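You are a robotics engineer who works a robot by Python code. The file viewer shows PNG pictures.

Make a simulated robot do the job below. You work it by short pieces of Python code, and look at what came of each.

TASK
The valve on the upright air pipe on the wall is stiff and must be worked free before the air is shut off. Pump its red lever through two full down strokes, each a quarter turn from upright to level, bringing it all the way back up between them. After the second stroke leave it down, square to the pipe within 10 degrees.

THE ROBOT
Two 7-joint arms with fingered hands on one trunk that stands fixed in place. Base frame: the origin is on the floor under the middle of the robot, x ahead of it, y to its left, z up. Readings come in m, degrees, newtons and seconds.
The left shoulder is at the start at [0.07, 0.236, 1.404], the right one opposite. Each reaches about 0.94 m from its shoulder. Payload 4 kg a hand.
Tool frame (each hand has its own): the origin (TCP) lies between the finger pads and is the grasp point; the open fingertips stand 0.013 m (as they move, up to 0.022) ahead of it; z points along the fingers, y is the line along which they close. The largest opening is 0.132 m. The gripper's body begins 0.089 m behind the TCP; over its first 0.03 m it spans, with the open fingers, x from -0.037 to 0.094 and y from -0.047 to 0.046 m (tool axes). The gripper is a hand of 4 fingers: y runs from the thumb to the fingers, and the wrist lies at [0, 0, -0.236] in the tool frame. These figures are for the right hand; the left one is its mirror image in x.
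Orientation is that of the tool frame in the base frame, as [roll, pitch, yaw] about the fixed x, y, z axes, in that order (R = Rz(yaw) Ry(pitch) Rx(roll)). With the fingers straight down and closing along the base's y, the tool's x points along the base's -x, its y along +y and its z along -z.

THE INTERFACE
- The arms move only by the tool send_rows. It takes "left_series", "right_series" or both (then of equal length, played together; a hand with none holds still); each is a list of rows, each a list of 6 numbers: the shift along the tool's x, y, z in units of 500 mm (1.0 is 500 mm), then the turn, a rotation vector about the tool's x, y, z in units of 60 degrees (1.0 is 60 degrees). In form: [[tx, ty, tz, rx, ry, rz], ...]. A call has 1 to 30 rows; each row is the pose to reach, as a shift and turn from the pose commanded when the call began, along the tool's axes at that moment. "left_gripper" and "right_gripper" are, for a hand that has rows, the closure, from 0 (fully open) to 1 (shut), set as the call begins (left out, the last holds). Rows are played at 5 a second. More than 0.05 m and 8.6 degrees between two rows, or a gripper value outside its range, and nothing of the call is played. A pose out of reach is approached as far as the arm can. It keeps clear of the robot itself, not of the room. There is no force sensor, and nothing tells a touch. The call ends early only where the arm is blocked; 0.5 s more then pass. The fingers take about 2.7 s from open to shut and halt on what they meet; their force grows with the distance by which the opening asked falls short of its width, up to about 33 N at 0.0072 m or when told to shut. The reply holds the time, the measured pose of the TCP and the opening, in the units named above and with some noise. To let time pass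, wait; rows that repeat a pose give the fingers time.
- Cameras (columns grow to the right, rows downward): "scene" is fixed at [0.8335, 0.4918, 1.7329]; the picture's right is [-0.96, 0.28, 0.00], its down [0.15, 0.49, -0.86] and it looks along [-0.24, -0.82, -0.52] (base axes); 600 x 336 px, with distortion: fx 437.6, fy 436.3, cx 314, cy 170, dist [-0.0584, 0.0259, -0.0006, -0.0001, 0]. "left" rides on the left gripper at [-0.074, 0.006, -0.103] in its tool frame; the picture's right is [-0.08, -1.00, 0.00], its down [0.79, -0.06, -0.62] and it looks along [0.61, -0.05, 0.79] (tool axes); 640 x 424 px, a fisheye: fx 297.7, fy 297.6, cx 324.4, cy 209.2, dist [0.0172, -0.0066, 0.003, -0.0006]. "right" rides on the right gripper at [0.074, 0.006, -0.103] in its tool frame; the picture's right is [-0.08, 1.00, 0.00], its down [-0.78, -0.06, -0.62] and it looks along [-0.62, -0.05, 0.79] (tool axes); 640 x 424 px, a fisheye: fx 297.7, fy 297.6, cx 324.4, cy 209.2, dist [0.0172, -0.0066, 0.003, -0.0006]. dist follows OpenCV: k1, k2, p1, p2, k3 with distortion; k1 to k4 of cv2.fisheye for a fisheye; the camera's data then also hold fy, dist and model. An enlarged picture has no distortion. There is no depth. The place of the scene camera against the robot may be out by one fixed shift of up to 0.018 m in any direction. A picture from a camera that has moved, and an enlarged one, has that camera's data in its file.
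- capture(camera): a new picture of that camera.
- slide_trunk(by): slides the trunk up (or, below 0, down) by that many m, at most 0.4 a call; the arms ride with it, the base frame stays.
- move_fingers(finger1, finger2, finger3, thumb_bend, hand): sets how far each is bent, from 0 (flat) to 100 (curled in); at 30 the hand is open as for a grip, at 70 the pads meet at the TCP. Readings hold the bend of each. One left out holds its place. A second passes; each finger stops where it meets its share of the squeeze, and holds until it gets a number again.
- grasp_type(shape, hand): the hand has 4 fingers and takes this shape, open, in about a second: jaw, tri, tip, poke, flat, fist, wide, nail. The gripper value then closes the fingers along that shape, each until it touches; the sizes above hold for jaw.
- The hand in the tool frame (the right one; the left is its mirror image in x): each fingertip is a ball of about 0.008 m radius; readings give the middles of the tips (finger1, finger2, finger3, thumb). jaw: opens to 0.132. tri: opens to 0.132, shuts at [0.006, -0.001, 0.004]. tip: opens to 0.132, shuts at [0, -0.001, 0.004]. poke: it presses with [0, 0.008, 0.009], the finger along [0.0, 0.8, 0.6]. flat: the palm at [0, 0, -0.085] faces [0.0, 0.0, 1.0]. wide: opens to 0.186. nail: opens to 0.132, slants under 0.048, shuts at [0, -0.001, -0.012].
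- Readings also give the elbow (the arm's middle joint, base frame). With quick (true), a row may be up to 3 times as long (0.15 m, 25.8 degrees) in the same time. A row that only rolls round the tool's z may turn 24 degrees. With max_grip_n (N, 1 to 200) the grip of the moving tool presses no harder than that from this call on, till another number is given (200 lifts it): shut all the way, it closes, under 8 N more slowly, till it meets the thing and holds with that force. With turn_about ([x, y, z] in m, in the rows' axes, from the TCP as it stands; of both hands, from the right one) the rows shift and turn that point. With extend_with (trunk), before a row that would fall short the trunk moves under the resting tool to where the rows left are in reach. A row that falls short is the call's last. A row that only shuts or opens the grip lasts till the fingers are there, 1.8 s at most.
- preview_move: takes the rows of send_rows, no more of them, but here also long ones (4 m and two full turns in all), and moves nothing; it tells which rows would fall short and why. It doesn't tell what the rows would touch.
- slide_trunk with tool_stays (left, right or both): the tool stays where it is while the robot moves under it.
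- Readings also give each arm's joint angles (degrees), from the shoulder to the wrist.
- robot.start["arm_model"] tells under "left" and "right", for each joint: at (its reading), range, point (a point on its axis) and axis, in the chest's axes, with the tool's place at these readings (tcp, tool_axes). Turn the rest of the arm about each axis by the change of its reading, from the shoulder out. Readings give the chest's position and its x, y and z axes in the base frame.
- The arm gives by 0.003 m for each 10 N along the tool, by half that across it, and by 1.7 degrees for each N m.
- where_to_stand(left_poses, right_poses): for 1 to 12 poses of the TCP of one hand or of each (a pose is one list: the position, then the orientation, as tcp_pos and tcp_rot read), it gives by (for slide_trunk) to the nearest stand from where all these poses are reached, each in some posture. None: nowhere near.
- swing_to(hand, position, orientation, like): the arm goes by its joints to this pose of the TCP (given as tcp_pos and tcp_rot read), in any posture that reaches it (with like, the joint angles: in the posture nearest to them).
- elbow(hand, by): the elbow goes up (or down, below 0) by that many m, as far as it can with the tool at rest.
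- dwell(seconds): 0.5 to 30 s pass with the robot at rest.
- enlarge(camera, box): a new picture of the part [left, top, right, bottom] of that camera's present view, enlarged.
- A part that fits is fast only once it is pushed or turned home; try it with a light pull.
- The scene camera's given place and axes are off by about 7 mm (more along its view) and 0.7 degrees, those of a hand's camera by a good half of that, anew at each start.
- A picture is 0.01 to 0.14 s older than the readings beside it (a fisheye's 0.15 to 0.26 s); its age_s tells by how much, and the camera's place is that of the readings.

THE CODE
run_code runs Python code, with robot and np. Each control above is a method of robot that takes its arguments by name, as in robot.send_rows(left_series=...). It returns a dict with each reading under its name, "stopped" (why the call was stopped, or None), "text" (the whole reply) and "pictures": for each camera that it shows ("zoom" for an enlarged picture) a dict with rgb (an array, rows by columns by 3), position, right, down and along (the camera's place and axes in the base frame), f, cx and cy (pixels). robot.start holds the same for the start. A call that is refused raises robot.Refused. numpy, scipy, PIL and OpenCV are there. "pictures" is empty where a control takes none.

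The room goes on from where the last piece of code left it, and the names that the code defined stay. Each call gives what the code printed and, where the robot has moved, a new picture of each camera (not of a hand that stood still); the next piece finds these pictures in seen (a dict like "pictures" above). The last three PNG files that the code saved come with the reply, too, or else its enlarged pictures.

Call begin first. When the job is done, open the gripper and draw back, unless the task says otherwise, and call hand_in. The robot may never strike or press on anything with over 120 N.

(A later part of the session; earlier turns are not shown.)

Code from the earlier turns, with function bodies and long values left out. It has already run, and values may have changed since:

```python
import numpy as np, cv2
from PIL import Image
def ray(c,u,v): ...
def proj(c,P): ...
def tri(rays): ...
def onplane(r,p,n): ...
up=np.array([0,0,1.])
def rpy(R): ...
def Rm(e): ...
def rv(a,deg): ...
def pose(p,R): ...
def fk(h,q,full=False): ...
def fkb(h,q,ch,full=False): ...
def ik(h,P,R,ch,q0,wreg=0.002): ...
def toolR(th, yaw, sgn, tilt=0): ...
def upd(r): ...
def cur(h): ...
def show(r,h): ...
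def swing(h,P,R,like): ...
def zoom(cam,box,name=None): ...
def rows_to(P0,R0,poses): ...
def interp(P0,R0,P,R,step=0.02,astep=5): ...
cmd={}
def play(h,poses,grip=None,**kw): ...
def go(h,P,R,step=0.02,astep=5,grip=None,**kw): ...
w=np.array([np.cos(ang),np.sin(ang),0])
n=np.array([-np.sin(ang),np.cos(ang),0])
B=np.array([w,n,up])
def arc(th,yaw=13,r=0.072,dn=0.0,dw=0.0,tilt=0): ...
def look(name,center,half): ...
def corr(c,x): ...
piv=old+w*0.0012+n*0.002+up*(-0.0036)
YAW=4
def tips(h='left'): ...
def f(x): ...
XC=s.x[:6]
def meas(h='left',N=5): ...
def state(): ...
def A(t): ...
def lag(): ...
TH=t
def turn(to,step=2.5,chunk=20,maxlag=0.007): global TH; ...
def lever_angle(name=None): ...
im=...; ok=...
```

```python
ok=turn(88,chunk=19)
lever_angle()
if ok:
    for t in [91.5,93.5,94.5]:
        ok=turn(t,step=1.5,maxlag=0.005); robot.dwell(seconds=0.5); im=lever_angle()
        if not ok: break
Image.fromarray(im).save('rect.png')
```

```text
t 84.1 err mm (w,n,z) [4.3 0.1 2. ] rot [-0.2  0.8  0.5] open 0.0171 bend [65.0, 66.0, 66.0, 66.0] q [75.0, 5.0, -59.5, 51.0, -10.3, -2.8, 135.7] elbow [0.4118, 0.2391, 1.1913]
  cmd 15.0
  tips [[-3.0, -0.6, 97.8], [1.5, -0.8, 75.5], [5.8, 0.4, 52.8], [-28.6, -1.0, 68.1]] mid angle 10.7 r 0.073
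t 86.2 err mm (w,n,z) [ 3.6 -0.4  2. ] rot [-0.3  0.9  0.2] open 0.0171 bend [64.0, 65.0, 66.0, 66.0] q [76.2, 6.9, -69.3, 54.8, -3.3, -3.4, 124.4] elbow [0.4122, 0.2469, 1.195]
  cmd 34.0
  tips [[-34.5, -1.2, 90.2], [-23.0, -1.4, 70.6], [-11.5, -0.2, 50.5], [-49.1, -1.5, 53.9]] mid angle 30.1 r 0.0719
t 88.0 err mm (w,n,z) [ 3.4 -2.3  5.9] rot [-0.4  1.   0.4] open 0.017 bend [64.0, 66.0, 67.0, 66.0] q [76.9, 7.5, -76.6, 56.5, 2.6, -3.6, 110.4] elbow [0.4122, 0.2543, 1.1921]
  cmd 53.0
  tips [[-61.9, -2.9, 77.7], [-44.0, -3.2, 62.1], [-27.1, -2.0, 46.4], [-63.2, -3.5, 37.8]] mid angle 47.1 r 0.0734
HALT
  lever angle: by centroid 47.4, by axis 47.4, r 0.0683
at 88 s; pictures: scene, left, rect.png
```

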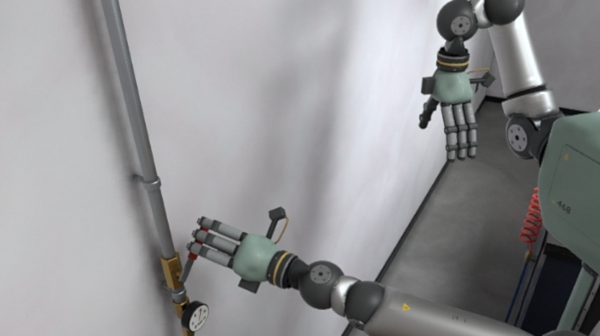

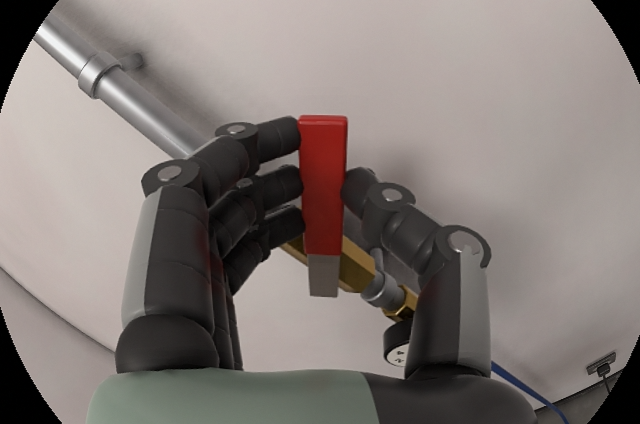

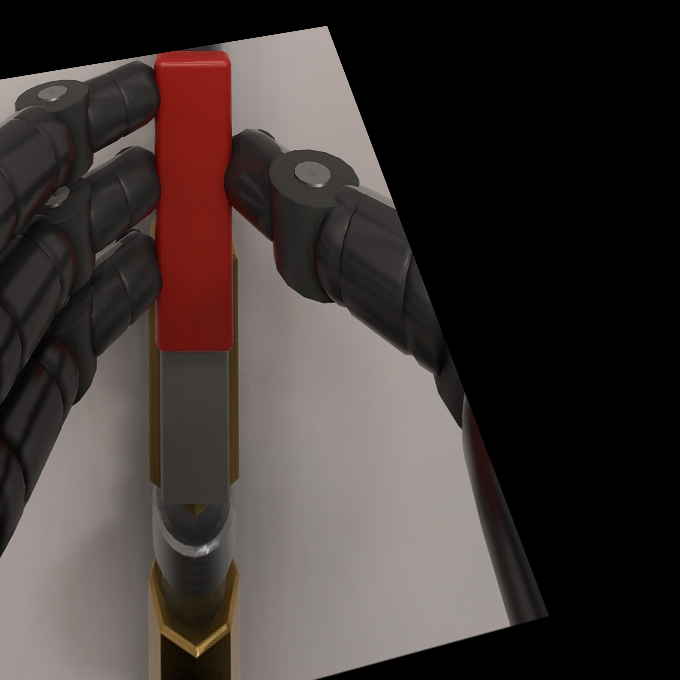

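```python
p,R=meas(N=2); print((B@(p-cmd['left'][0])*1000).round(1)); state()
for t in [55,57,60,63]:
    ok=turn(t,step=1.0,maxlag=0.0095); im=lever_angle()
    if not ok: break
Image.fromarray(im).save('rect.png')
```

```text
[ 3.3 -2.4  5.8]
  tips [[-62.0, -2.9, 77.6], [-44.0, -1.7, 62.0], [-26.9, -3.1, 47.2], [-63.3, -3.5, 37.7]] mid angle 47.1 r 0.0734
t 89.8 err mm (w,n,z) [ 4.6 -0.3  4. ] rot [-0.5  1.  -0.2] open 0.0173 bend [65.0, 66.0, 67.0, 66.0] q [76.9, 7.4, -77.3, 56.2, 3.4, -3.0, 108.8] elbow [0.4105, 0.2496, 1.1955]
  cmd 55.0
  tips [[-63.2, -0.8, 73.5], [-44.6, 0.2, 58.5], [-26.7, -0.0, 43.3], [-63.2, -1.5, 33.6]] mid angle 49.6 r 0.0709
  lever angle: by centroid 49.0, by axis 49.0, r 0.0683
t 90.5 err mm (w,n,z) [ 3.6 -0.5  5. ] rot [-0.6  0.7  0.4] open 0.0176 bend [65.0, 66.0, 66.0, 66.0] q [76.9, 7.5, -78.2, 56.7, 4.2, -3.6, 107.0] elbow [0.4105, 0.2496, 1.1955]
  cmd 57.0
  tips [[-67.0, -0.1, 71.2], [-47.6, 0.1, 57.8], [-29.5, -0.3, 44.4], [-65.0, -1.7, 32.2]] mid angle 51.5 r 0.0722
  lever angle: by centroid 52.4, by axis 51.5, r 0.0686
t 91.6 err mm (w,n,z) [ 2.7 -0.2  4.5] rot [-0.5  0.7  0. ] open 0.0176 bend [65.0, 66.0, 67.0, 66.0] q [78.0, 7.8, -81.1, 56.8, 5.6, -3.3, 106.4] elbow [0.4115, 0.2504, 1.1971]
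  cmd 60.0
  tips [[-69.8, 0.7, 68.4], [-51.2, 0.4, 54.6], [-32.5, 0.4, 41.0], [-67.3, -1.3, 28.0]] mid angle 55.1 r 0.0722
  lever angle: by centroid 54.6, by axis 54.0, r 0.0691
t 92.4 err mm (w,n,z) [ 1.8 -0.8  5.1] rot [-0.4  0.6  0.2] open 0.0176 bend [65.0, 66.0, 67.0, 66.0] q [78.2, 7.9, -82.2, 57.2, 6.6, -3.6, 104.0] elbow [0.4115, 0.2504, 1.1971]
  cmd 63.0
  tips [[-73.9, -0.0, 65.1], [-54.6, -0.2, 52.3], [-35.2, -0.1, 39.8], [-68.9, -1.2, 24.1]] mid angle 58.2 r 0.0727
  lever angle: by centroid 57.6, by axis 57.6, r 0.0685
at 92 s; pictures: scene, left, rect.png
```

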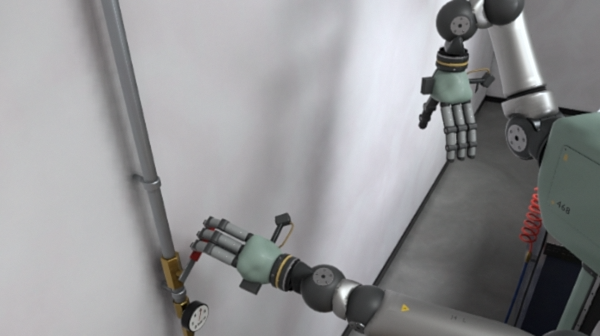

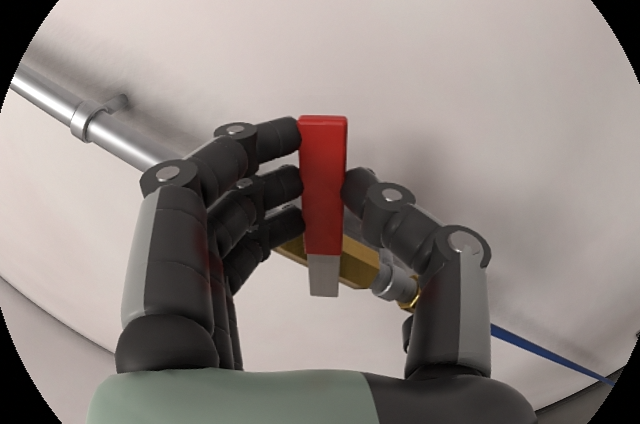

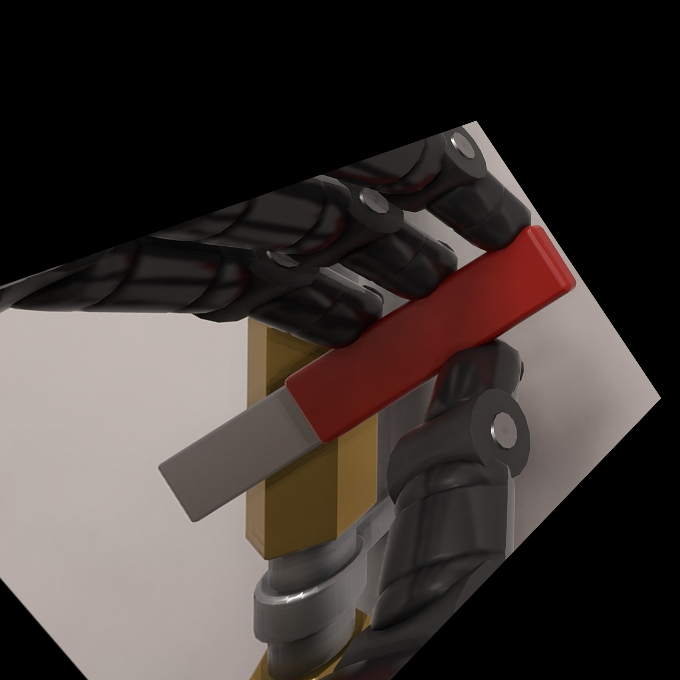

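```python
ok=turn(90,step=1.5,chunk=9,maxlag=0.0095); im=lever_angle()
if ok:
    for t in [93,95,96.5]:
        ok=turn(t,step=1.0,maxlag=0.0075); robot.dwell(seconds=0.5); im=lever_angle()
        if not ok: break
Image.fromarray(im).save('rect.png')
```

```text
t 94.2 err mm (w,n,z) [ 2.7 -0.5  6.6] rot [-0.3  0.9  0.2] open 0.0176 bend [64.0, 66.0, 67.0, 66.0] q [78.7, 7.7, -85.5, 56.4, 8.7, -2.7, 97.6] elbow [0.4105, 0.2498, 1.2005]
  cmd 72.0
  tips [[-81.4, 0.2, 54.0], [-60.4, 0.0, 44.3], [-39.3, 0.2, 34.9], [-70.3, -0.8, 14.3]] mid angle 65.8 r 0.0716
t 95.7 err mm (w,n,z) [0.8 0.2 5.8] rot [-0.6  0.6  0.3] open 0.0173 bend [64.0, 66.0, 67.0, 66.0] q [78.9, 7.4, -89.1, 55.8, 11.8, -2.3, 90.6] elbow [0.4145, 0.248, 1.1947]
  cmd 81.0
  tips [[-89.2, -0.6, 39.2], [-67.5, 0.8, 33.3], [-44.8, -0.6, 26.9], [-72.4, -0.3, 2.1]] mid angle 75.8 r 0.072
t 97.3 err mm (w,n,z) [0.4 0.  7.4] rot [-0.3  0.6  0. ] open 0.0168 bend [64.0, 66.0, 67.0, 66.0] q [80.1, 6.8, -94.4, 54.0, 14.9, -1.2, 85.8] elbow [0.4099, 0.2471, 1.2026]
  cmd 90.0
  tips [[-93.7, -0.8, 26.3], [-71.4, 0.5, 23.8], [-48.0, -1.0, 21.1], [-71.3, -0.3, -7.8]] mid angle 83.6 r 0.0716
  lever angle: by centroid 84.1, by axis 83.2, r 0.0683
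t 98.1 err mm (w,n,z) [-0.4 -0.3  7.1] rot [-0.3  0.7 -0.3] open 0.0168 bend [64.0, 66.0, 67.0, 66.0] q [80.1, 6.6, -95.5, 53.4, 15.7, -0.3, 83.6] elbow [0.4099, 0.2471, 1.2026]
  cmd 93.0
  tips [[-95.4, -1.0, 21.0], [-72.9, 0.2, 19.7], [-49.4, -1.4, 18.2], [-71.2, -0.6, -11.9]] mid angle 86.9 r 0.072
  lever angle: by centroid 86.2, by axis 86.8, r 0.0682
t 99.4 err mm (w,n,z) [-1.2 -0.4  6. ] rot [-0.4  0.5 -0.1] open 0.0168 bend [64.0, 66.0, 67.0, 66.0] q [80.1, 6.4, -96.3, 53.0, 16.4, -0.3, 82.0] elbow [0.4151, 0.2424, 1.2045]
  cmd 95.0
  tips [[-96.6, -1.2, 16.5], [-74.1, 0.1, 16.1], [-50.6, -1.4, 15.4], [-71.2, -0.8, -15.4]] mid angle 89.8 r 0.0725
  lever angle: by centroid 89.2, by axis 89.2, r 0.0687
t 100.6 err mm (w,n,z) [ 0.8 -0.3  6.3] rot [-0.7  0.7 -0.1] open 0.0168 bend [64.0, 66.0, 67.0, 66.0] q [80.0, 6.2, -96.7, 52.6, 17.1, -0.2, 80.9] elbow [0.4131, 0.2433, 1.2016]
  cmd 96.5
  tips [[-94.8, -1.0, 14.4], [-72.3, 0.3, 14.5], [-48.7, -1.2, 14.4], [-68.7, -0.8, -16.9]] mid angle 91.0 r 0.0703
  lever angle: by centroid 89.4, by axis 89.8, r 0.0682
at 101 s; pictures: scene, left, rect.png
```

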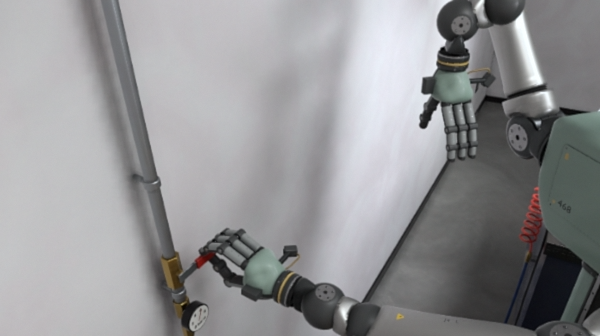

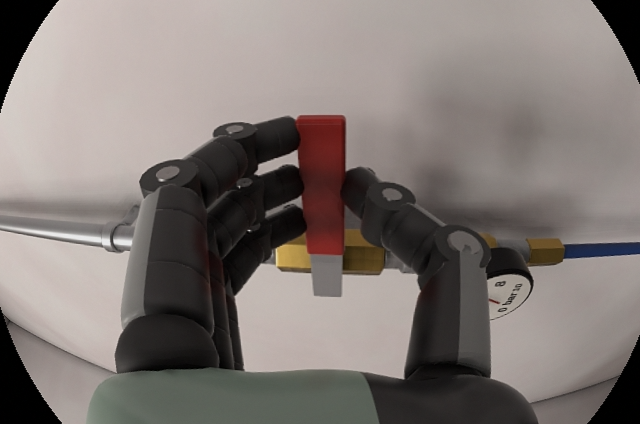

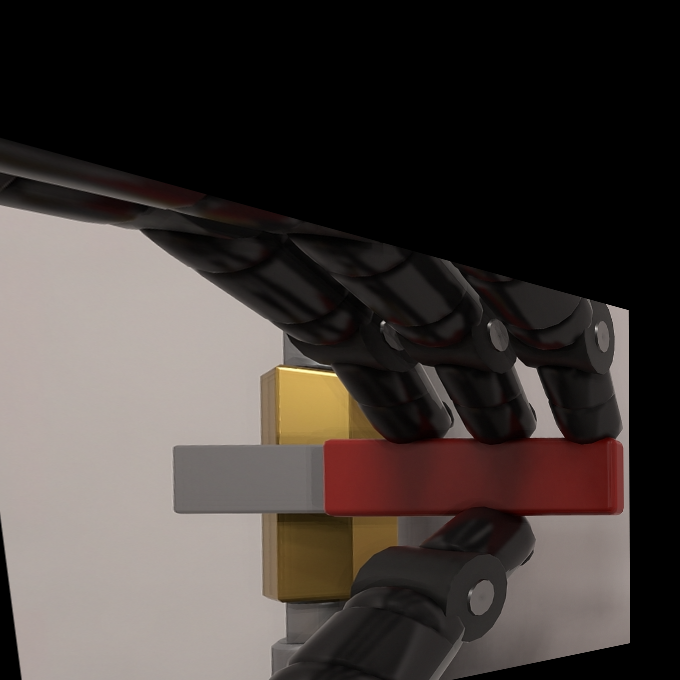

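```python
turn(91.5,step=1.5,maxlag=0.01)
r=play('left',[cmd['left']]*8,grip=0.5); state()
if r['left_opening']>0.05:
    P,R=arc(91.5,YAW,dn=0.07); r=go('left',P,R,step=0.008)
    r=play('left',[cmd['left']]*8,grip=0.0)
    P,R=arc(91.5,YAW,dn=0.17); r=go('left',P,R,step=0.015)
robot.dwell(seconds=3)
im=lever_angle('zend.png'); Image.fromarray(im).save('rect.png')
zs2=zoom('scene',[140,205,260,335],'zs2.png')
```

```text
t 102.3 err mm (w,n,z) [ 0.1 -0.1  0.7] rot [-0.1  0.1 -0.1] open 0.0161 bend [66.0, 66.0, 66.0, 66.0] q [79.5, 6.5, -94.6, 53.4, 15.2, -0.6, 83.5] elbow [0.4118, 0.247, 1.2009]
  cmd 91.5
  tips [[-94.8, -0.5, 14.3], [-71.3, 0.2, 14.3], [-49.5, -0.8, 15.1], [-71.0, -0.4, -16.4]] mid angle 90.7 r 0.0714
t 106.1 err mm (w,n,z) [-0.4 -0.1  0.4] rot [-0.2  0.  -0.2] open 0.0654 bend [50.0, 50.0, 50.0, 50.0] q [79.4, 6.5, -94.6, 53.3, 15.4, -0.4, 83.4] elbow [0.413, 0.2454, 1.1982]
  tips [[-96.3, 0.7, 39.2], [-72.9, 0.7, 39.5], [-50.9, 0.6, 39.8], [-71.5, -4.4, -43.5]] mid angle 91.6 r 0.0725
t 108.4 err mm (w,n,z) [ 0.3 -0.9 -1.4] rot [-0.2  0.  -0.1] open 0.0654 bend [50.0, 50.0, 50.0, 50.0] q [80.5, 19.7, -97.4, 74.2, 17.9, -8.0, 82.0] elbow [0.4053, 0.3227, 1.2039]
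t 111.4 err mm (w,n,z) [ 0.   1.  -0.5] rot [-0.2  0.  -0.2] open 0.1317 bend [30.0, 30.0, 30.0, 30.0] q [80.6, 19.8, -97.4, 74.3, 17.9, -8.0, 82.0] elbow [0.4052, 0.3249, 1.2062]
t 113.4 err mm (w,n,z) [-0.7  1.4  1.8] rot [-0.2  0.  -0.1] open 0.1317 bend [30.0, 30.0, 30.0, 30.0] q [80.6, 36.5, -98.9, 97.0, 20.3, -13.1, 77.8] elbow [0.3632, 0.4153, 1.2125]
  lever angle: by centroid 88.9, by axis 89.6, r 0.0675
at 116 s; pictures: scene, left, zend.png, rect.png, zs2.png
```

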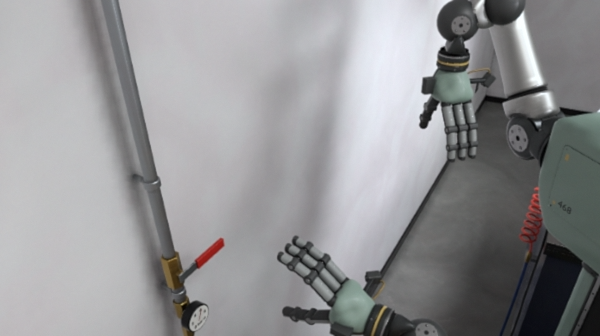

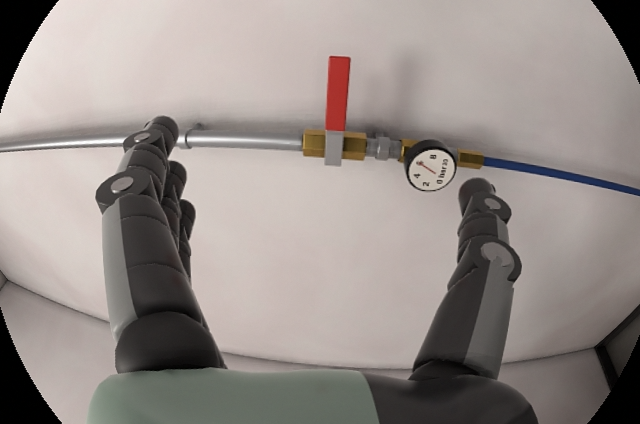

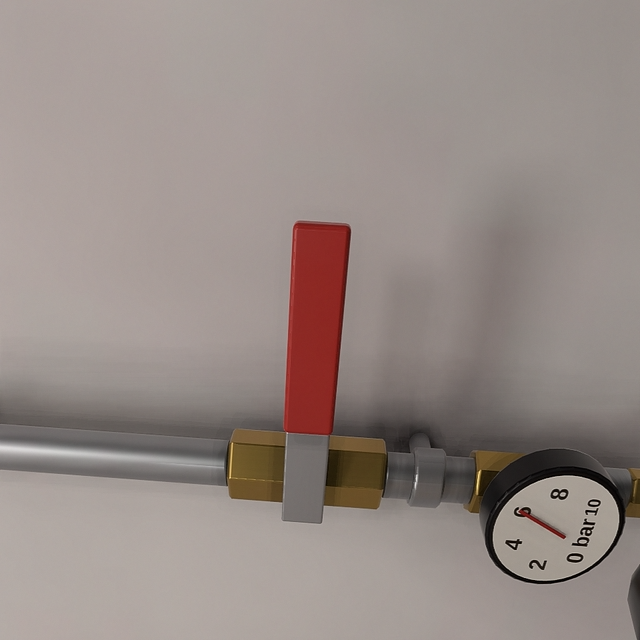

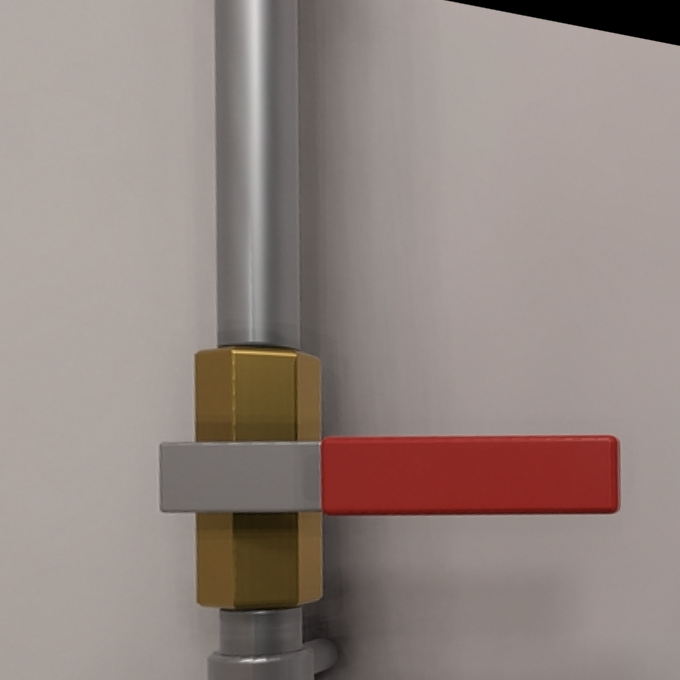

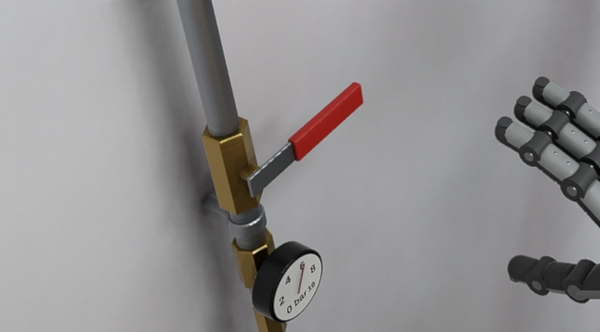

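Request:
hand_in()

```text
Handed in.
```

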